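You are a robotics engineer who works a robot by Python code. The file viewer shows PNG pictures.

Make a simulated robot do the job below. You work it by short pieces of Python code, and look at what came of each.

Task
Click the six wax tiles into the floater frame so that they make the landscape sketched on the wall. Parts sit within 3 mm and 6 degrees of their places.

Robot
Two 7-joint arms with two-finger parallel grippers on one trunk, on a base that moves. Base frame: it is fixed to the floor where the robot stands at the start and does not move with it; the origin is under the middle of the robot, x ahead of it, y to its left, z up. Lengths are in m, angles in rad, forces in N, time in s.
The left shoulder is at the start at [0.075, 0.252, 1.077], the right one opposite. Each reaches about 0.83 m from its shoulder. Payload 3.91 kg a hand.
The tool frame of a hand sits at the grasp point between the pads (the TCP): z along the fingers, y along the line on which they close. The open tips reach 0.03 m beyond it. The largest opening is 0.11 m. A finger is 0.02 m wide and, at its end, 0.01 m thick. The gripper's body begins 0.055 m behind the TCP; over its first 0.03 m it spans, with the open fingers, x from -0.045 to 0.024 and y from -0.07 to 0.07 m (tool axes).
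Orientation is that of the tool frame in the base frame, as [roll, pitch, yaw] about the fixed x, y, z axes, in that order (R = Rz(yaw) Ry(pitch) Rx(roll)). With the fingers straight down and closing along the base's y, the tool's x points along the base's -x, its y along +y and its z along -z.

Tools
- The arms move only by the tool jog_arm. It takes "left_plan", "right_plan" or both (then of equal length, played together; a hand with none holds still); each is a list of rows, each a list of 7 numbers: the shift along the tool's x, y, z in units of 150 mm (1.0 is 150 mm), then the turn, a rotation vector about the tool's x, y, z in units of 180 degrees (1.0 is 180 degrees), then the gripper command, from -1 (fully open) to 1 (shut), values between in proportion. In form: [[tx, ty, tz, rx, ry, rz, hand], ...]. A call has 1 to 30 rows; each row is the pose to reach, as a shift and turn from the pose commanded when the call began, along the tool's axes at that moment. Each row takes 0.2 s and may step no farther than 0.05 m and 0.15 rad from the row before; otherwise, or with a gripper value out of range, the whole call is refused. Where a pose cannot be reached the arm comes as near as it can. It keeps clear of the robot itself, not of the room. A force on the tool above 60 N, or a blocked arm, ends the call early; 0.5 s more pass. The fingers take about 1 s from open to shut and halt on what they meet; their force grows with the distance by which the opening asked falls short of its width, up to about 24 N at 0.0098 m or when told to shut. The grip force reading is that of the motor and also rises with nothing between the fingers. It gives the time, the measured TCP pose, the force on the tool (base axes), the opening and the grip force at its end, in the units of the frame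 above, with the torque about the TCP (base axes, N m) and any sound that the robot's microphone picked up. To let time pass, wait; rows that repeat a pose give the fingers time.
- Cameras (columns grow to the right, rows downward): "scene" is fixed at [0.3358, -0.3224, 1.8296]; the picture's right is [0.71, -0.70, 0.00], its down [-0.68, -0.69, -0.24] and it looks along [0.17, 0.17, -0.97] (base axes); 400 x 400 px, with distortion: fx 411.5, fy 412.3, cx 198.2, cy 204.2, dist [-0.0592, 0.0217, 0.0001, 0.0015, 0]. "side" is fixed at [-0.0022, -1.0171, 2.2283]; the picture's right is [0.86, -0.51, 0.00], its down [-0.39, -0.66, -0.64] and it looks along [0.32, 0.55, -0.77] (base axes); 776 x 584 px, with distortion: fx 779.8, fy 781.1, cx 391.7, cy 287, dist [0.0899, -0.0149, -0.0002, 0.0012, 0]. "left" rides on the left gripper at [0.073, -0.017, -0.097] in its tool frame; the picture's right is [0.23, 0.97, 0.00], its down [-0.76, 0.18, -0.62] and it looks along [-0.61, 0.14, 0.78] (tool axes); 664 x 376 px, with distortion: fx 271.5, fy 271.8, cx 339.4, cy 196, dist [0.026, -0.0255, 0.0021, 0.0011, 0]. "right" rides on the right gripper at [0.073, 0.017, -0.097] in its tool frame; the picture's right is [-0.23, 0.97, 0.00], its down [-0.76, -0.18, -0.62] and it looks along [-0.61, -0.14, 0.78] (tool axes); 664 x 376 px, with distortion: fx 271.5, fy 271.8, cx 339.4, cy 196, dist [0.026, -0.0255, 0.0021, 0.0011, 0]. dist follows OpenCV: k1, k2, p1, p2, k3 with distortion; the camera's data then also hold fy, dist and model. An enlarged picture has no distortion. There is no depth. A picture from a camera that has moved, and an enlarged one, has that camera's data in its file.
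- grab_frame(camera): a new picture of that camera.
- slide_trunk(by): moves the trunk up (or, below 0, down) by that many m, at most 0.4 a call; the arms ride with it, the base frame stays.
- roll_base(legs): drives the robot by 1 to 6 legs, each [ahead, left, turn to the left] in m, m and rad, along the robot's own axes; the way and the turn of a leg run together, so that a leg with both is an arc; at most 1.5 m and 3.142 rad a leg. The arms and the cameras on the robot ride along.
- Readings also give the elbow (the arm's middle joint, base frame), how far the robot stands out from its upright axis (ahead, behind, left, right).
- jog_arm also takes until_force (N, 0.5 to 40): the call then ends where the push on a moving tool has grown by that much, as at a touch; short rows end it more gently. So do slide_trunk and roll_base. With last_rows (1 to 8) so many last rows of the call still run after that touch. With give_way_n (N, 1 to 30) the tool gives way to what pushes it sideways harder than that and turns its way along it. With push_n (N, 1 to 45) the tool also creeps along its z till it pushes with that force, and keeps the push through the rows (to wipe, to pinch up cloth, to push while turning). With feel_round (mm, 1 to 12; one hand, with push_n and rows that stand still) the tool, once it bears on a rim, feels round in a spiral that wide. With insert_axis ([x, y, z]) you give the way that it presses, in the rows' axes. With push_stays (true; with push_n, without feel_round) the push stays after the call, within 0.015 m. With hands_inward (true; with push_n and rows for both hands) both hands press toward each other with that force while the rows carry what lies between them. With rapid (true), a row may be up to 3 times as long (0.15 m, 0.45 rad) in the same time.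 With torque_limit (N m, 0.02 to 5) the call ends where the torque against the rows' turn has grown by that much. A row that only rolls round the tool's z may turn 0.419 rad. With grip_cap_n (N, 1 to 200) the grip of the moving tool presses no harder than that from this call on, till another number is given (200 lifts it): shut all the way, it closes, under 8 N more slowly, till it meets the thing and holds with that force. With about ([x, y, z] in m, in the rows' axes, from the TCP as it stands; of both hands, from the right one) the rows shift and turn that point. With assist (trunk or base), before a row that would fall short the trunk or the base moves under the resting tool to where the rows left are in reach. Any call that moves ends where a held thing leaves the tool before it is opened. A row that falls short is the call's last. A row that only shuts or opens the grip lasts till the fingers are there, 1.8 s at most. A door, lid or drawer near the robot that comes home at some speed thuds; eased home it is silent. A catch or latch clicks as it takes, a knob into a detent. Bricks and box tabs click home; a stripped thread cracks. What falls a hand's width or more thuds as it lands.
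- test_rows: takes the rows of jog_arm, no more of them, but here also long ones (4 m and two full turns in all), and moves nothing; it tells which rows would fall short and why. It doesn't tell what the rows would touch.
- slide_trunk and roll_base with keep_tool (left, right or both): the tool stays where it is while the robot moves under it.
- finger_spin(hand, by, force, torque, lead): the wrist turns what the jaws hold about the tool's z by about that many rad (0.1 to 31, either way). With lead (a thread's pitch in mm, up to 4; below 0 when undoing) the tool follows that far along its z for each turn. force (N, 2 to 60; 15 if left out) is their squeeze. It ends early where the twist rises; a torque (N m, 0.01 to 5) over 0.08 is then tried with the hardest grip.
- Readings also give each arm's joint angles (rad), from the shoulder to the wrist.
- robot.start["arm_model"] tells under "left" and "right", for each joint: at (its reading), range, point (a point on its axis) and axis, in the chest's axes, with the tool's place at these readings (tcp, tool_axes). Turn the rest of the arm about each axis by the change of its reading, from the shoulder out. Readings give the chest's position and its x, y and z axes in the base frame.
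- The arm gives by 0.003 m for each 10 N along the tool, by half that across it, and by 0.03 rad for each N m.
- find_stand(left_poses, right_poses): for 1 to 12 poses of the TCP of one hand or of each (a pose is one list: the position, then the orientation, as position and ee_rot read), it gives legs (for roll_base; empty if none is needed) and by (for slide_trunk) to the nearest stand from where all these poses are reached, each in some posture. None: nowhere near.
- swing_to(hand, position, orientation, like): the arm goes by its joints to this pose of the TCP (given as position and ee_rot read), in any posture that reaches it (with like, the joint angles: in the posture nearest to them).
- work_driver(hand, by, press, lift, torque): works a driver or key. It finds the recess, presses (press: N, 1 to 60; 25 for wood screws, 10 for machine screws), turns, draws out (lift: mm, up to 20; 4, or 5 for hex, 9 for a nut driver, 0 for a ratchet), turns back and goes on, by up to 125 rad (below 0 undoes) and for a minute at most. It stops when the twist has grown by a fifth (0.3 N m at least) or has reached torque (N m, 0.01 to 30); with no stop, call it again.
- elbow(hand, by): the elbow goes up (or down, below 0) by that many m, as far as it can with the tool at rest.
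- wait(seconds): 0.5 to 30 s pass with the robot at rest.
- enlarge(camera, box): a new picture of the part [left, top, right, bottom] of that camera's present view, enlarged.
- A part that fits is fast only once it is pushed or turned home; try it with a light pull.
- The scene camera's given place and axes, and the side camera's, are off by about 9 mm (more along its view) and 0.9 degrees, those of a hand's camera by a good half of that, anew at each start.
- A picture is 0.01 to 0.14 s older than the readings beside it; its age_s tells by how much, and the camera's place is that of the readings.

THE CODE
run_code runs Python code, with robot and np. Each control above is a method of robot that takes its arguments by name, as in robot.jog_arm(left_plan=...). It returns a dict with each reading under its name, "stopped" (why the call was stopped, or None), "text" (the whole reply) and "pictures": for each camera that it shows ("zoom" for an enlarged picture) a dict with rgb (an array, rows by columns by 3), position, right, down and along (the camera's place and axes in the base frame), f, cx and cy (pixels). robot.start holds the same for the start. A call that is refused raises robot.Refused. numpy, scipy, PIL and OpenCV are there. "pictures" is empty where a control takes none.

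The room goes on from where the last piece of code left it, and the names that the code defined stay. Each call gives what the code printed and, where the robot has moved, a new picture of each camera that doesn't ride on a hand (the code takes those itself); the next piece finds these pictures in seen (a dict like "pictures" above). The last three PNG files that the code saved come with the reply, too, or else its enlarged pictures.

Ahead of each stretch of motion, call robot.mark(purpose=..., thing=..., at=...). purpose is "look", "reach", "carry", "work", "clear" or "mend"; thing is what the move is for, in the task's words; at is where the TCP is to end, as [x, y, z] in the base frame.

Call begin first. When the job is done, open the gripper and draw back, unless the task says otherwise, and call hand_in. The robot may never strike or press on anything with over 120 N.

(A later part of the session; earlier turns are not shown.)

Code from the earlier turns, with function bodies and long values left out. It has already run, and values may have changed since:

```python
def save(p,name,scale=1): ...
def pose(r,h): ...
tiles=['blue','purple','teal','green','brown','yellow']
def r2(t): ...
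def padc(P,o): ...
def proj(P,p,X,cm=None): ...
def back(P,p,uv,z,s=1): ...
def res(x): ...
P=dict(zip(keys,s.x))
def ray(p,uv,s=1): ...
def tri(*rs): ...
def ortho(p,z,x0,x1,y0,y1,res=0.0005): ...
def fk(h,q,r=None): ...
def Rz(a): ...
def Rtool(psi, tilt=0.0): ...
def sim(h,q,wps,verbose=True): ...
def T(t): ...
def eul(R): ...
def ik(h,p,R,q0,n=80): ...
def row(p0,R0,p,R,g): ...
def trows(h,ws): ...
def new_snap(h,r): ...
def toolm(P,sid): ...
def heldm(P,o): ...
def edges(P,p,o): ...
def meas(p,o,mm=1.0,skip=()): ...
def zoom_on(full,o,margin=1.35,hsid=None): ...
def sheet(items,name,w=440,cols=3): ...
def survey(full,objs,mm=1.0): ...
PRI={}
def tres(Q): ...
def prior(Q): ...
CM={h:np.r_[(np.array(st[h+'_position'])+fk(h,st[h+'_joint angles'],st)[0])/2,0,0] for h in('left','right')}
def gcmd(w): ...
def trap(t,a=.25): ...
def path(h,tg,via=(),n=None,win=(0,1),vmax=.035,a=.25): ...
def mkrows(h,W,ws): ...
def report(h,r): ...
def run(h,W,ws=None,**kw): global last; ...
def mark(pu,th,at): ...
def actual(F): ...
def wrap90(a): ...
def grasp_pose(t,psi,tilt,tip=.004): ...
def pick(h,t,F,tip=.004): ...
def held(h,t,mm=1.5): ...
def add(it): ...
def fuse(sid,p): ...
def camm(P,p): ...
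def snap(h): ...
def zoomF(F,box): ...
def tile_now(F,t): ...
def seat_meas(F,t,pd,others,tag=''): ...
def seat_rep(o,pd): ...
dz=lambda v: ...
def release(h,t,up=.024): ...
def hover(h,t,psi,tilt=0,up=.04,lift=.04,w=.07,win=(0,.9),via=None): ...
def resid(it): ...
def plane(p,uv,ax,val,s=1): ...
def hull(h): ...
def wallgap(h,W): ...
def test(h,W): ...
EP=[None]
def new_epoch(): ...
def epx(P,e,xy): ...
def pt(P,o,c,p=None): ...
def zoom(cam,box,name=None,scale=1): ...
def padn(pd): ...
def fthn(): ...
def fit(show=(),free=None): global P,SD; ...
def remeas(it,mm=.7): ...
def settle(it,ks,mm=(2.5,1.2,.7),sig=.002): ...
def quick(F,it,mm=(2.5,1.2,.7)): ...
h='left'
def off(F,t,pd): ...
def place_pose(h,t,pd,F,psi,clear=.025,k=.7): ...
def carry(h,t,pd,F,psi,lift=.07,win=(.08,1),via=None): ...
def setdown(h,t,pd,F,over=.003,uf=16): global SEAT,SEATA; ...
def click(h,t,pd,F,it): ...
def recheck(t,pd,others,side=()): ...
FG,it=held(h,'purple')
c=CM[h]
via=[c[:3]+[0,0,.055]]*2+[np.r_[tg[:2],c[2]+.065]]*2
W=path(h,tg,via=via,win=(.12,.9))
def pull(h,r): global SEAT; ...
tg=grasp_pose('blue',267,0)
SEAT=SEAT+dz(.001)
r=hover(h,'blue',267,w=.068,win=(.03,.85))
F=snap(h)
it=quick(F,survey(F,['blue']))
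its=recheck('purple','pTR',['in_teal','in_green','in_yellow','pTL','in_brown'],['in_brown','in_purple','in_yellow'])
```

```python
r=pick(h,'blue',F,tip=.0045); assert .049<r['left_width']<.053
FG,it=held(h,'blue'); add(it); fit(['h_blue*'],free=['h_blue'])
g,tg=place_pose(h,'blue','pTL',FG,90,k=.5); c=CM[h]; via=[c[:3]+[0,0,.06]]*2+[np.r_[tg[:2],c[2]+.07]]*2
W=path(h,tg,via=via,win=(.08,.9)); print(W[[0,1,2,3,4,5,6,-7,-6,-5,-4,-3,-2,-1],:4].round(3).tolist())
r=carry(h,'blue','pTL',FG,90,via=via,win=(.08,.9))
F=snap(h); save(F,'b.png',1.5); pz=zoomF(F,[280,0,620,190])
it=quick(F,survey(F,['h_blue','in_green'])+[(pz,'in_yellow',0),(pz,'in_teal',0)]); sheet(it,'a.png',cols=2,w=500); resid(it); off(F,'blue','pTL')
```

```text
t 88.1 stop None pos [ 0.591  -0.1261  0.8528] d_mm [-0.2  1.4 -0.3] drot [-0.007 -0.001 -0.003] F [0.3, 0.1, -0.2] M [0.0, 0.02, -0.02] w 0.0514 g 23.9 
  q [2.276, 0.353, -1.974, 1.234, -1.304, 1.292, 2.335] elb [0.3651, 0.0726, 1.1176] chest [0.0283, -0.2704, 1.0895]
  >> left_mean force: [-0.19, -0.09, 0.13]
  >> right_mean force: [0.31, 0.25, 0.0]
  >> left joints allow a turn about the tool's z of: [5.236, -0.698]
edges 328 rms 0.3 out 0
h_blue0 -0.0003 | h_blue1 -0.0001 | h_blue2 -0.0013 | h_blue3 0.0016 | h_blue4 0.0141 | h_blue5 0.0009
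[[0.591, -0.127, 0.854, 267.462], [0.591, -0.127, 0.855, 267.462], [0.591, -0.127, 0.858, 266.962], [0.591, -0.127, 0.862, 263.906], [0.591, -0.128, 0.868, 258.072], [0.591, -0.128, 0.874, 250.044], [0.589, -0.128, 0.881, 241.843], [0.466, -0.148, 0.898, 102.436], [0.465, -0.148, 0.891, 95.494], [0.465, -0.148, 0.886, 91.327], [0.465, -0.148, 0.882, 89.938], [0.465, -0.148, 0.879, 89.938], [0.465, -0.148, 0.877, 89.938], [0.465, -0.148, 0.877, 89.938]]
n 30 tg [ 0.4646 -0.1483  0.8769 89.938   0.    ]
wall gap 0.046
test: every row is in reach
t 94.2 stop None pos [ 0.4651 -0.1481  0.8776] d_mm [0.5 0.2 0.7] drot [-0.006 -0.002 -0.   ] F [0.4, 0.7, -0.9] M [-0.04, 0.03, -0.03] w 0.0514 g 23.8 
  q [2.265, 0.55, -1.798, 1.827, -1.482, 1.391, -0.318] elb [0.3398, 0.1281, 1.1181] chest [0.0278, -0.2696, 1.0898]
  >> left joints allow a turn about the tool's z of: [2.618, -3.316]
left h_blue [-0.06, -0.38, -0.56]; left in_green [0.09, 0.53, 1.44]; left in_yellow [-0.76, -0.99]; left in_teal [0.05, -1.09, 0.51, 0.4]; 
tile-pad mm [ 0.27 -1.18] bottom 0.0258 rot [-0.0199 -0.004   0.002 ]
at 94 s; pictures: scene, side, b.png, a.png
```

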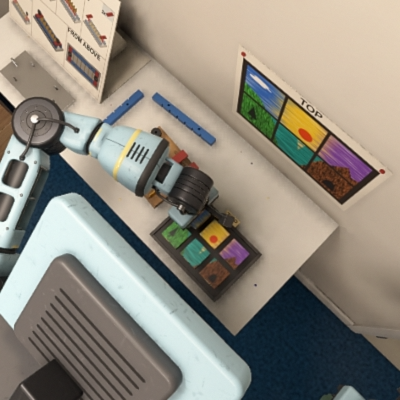

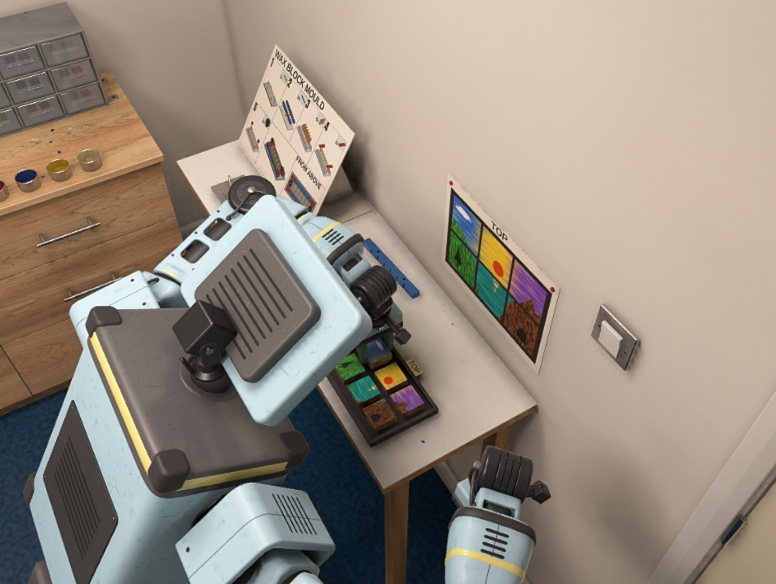

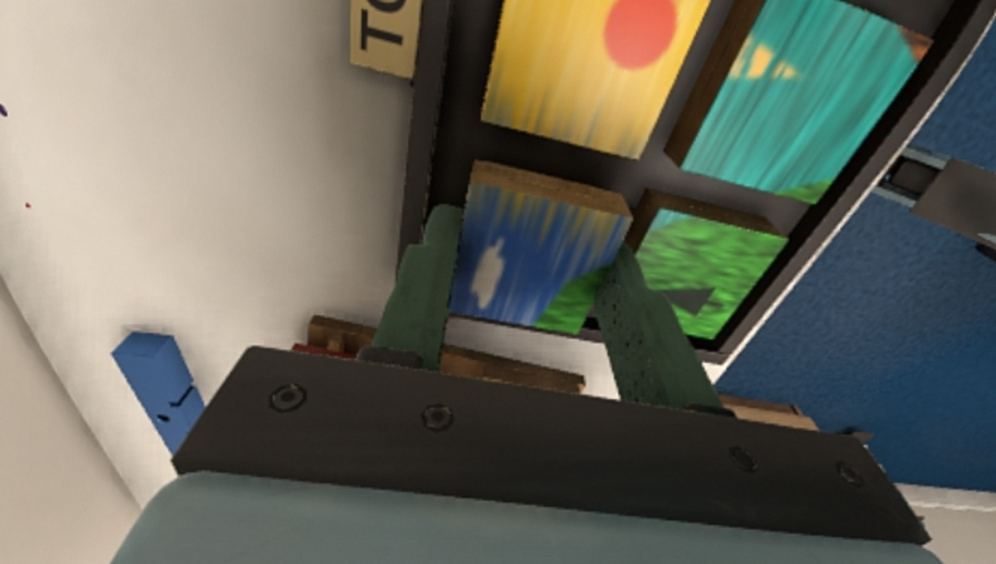

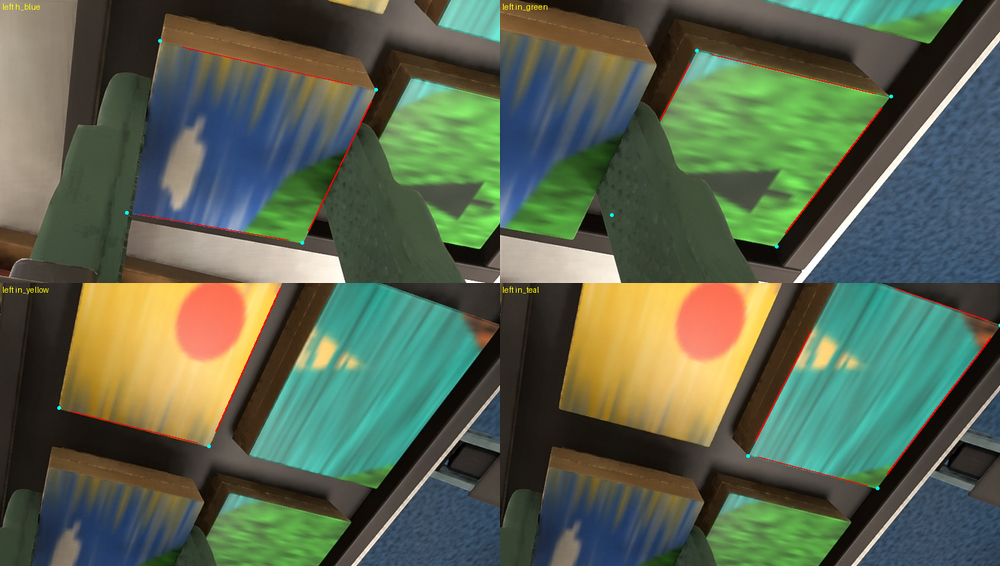

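```python
PRI['h_blue4']=(.007,.004)
def pull(h,r):
    global SEAT
    fz=r[h+'_ft_force'][2]; SEAT=CM[h]+dz(float(np.clip(.0008+fz*.0004,.001,.0048)))
    return run(h,[SEAT,SEAT+dz(.0018)])
ok,r=click(h,'blue','pTL',F,it)
save(robot.grab_frame(camera=h)['pictures'][h],'b.png',1.5)
```

```text
edges 340 rms 0.31 out 0
e4x -0.0022 | e4y 0.0007 | e4t -0.0095 | h_blue0 -0.0005 | h_blue1 0.0000 | h_blue2 -0.0011 | h_blue3 0.0023 | h_blue4 0.0086 | h_blue5 0.0010 | s23_0 -0.0003 | s23_1 -0.0009 | s23_2 -0.0001 | s23_3 0.0008 | s23_4 0.0018 | s23_5 -0.0001
tile-pad mm [ 0.09 -1.  ] bottom 0.0255 rot [-0.0136 -0.0029  0.0019]
seat at [ 0.4647 -0.1477  0.8629]
t 95.8 stop None pos [ 0.4651 -0.1465  0.863 ] d_mm [0.6 0.8 3.8] drot [-0.004 -0.002  0.004] F [-0.9, 0.4, 9.0] M [0.11, 0.2, 0.0] w 0.0514 g 24.5 
  q [2.239, 0.546, -1.81, 1.82, -1.508, 1.374, -0.318] elb [0.3415, 0.1322, 1.1103] chest [0.0271, -0.2709, 1.0887]
  >> left joints allow a turn about the tool's z of: [2.618, -3.316]
  >> heard: snap
t 96.4 stop None pos [ 0.4649 -0.1461  0.8631] d_mm [ 0.4  1.2 -2.3] drot [-0.002 -0.003  0.005] F [0.3, -1.5, -3.2] M [0.07, 0.01, 0.02] w 0.0514 g 24.2 
  q [2.241, 0.548, -1.808, 1.824, -1.51, 1.375, -0.314] elb [0.3396, 0.1298, 1.1094] chest [0.0273, -0.2697, 1.0895]
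  >> left joints allow a turn about the tool's z of: [2.618, -3.316]
at 96 s; pictures: scene, side, b.png
```

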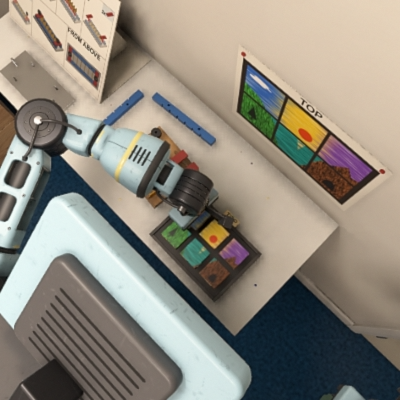

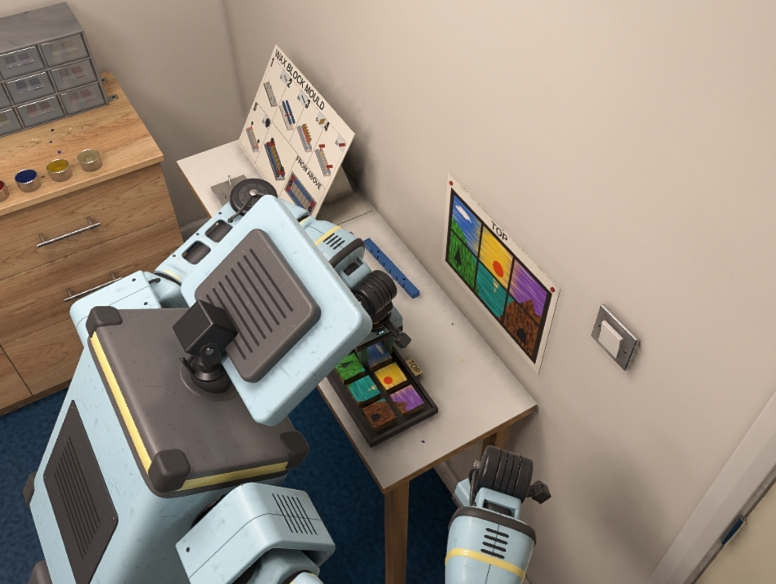

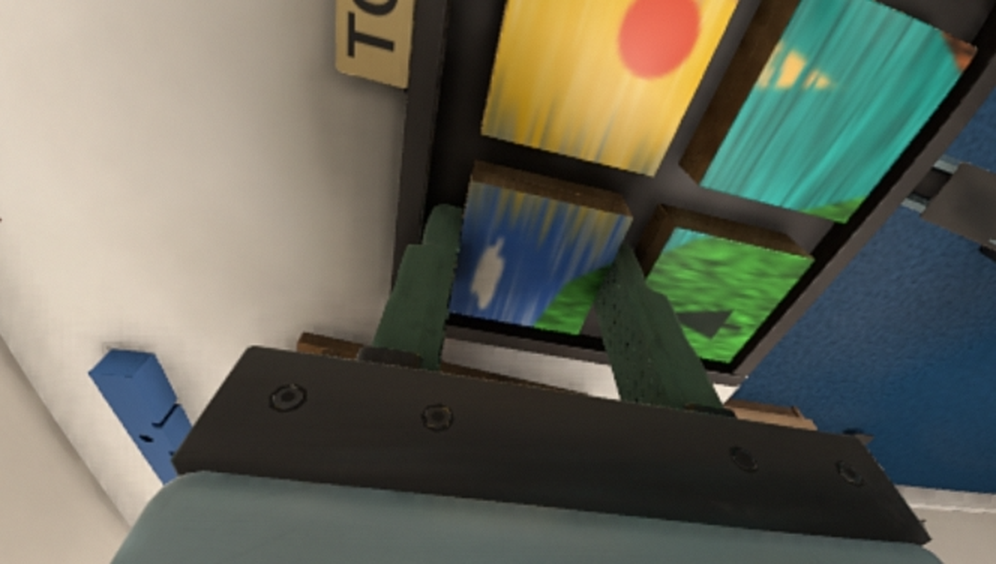

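```python
release(h,'blue')
tg=np.r_[.45,-.02,1.03,CM[h][3],0]; W=path(h,tg,via=[CM[h][:3]+[0,0,.08]]); assert test(h,W)
mark('clear','blue wax tile',tg); r=run(h,W,np.r_[[.0552]*2,np.linspace(.065,.11,len(W)-2)])
allin=['in_'+t for t in tiles]
its=recheck('blue','pTL',allin[1:]+['frame'],allin)
fit([EP[-1]+'*'],free=[EP[-1],'in_']); resid(its)
for t,pd in dict(blue='pTL',yellow='pTM',purple='pTR',green='pBL',teal='pBM',brown='pBR').items(): seat_rep('in_'+t,pd)
p=zoom('scene',[145,180,270,305]); save(ortho(p,P['z0']+.0276,.335,.55,-.345,-.085,.0003),'a.png')
zoom('side',[320,325,460,450],'b.png',1.4);
```

```text
t 97.7 stop None pos [ 0.4645 -0.1468  0.8878] d_mm [-0.   0.5  0.2] drot [-0.002 -0.004  0.001] F [-0.2, 0.0, 0.4] M [0.0, -0.03, 0.02] w 0.0551 g 0.1 
  q [2.295, 0.553, -1.796, 1.833, -1.459, 1.405, -0.319] elb [0.3387, 0.129, 1.1275] chest [0.0287, -0.2708, 1.0894]
  >> left joints allow a turn about the tool's z of: [2.618, -3.316]
wall gap 0.176
test: every row is in reach
t 99.8 stop None pos [ 0.4522 -0.0185  1.0292] d_mm [ 2.2  1.5 -0.8] drot [-0.002 -0.003  0.001] F [0.6, -0.2, -0.5] M [0.01, -0.01, 0.0] w 0.11 g 0.1 
  q [2.552, 0.881, -1.698, 1.868, -1.246, 1.689, -0.585] elb [0.259, 0.2197, 1.1739] chest [0.029, -0.2709, 1.0876]
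  >> left joints allow a turn about the tool's z of: [2.443, -3.665]
edges 379 rms 0.32 out 0
e5x -0.0021 | e5y 0.0013 | e5t -0.0091
scene in_blue [-0.19, -0.01, 0.05]; scene in_purple [-0.09, 0.09]; scene in_teal [-0.13, 0.03]; scene in_green [-0.39, 0.31, 0.42]; scene in_brown [-0.21, -0.04]; scene in_yellow [-0.01, -0.66]; scene frame [-0.57, -0.55]; side in_blue [-0.03, -0.08, -0.21, -0.15]; side in_purple [0.08, 0.06, 0.07, -0.06]; side in_teal [0.16, -0.33, -0.24, 0.37]; side in_green [-0.22, -0.83, 0.16]; side in_brown [0.47, 0.2, 0.07, 0.31]; side in_yellow [0.14, 0.28, -0.42, -0.47]; 
in_blue off mm [ 0.38 -0.1 ] deg 0.08 z mm 10.16
in_yellow off mm [0.15 0.13] deg -0.2 z mm 10.27
in_purple off mm [ 0.  -0.1] deg 0.28 z mm 10.45
in_green off mm [0.18 0.17] deg -0.35 z mm 10.69
in_teal off mm [ 0.03 -0.  ] deg -0.08 z mm 10.62
in_brown off mm [-0.07  0.09] deg 0.04 z mm 10.62
at 100 s; pictures: scene, side, a.png, b.png
```

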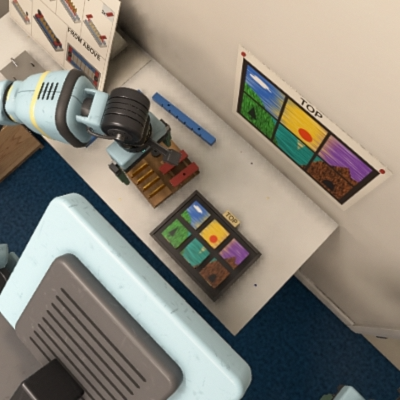

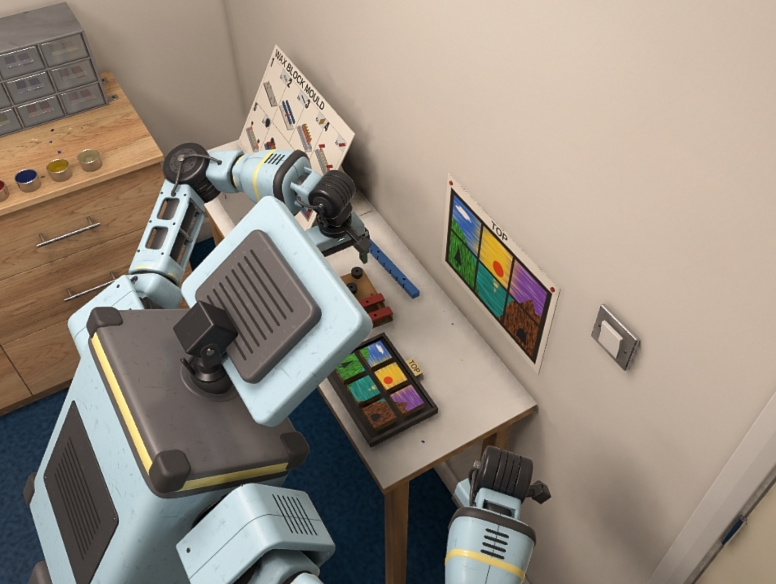

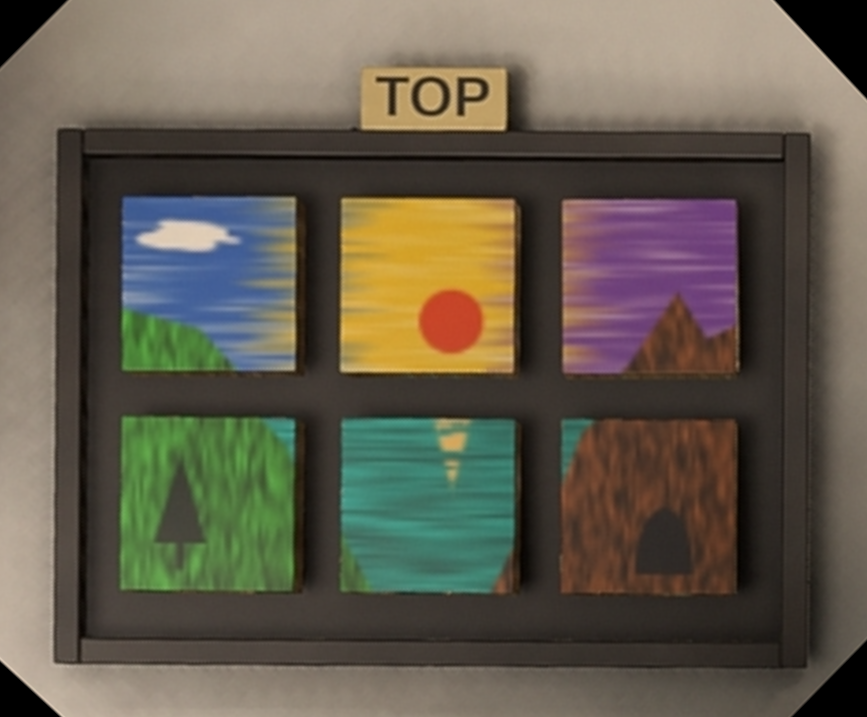

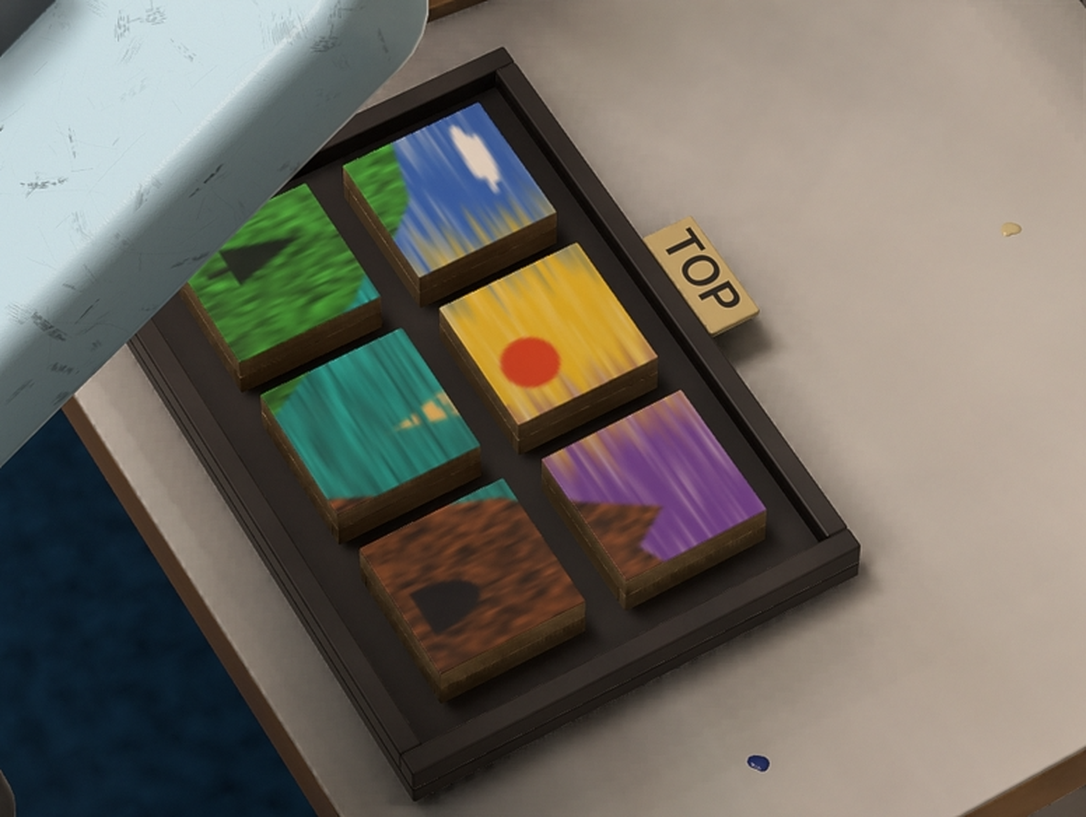

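Request:
hand_in()

```text
Handed in.
```

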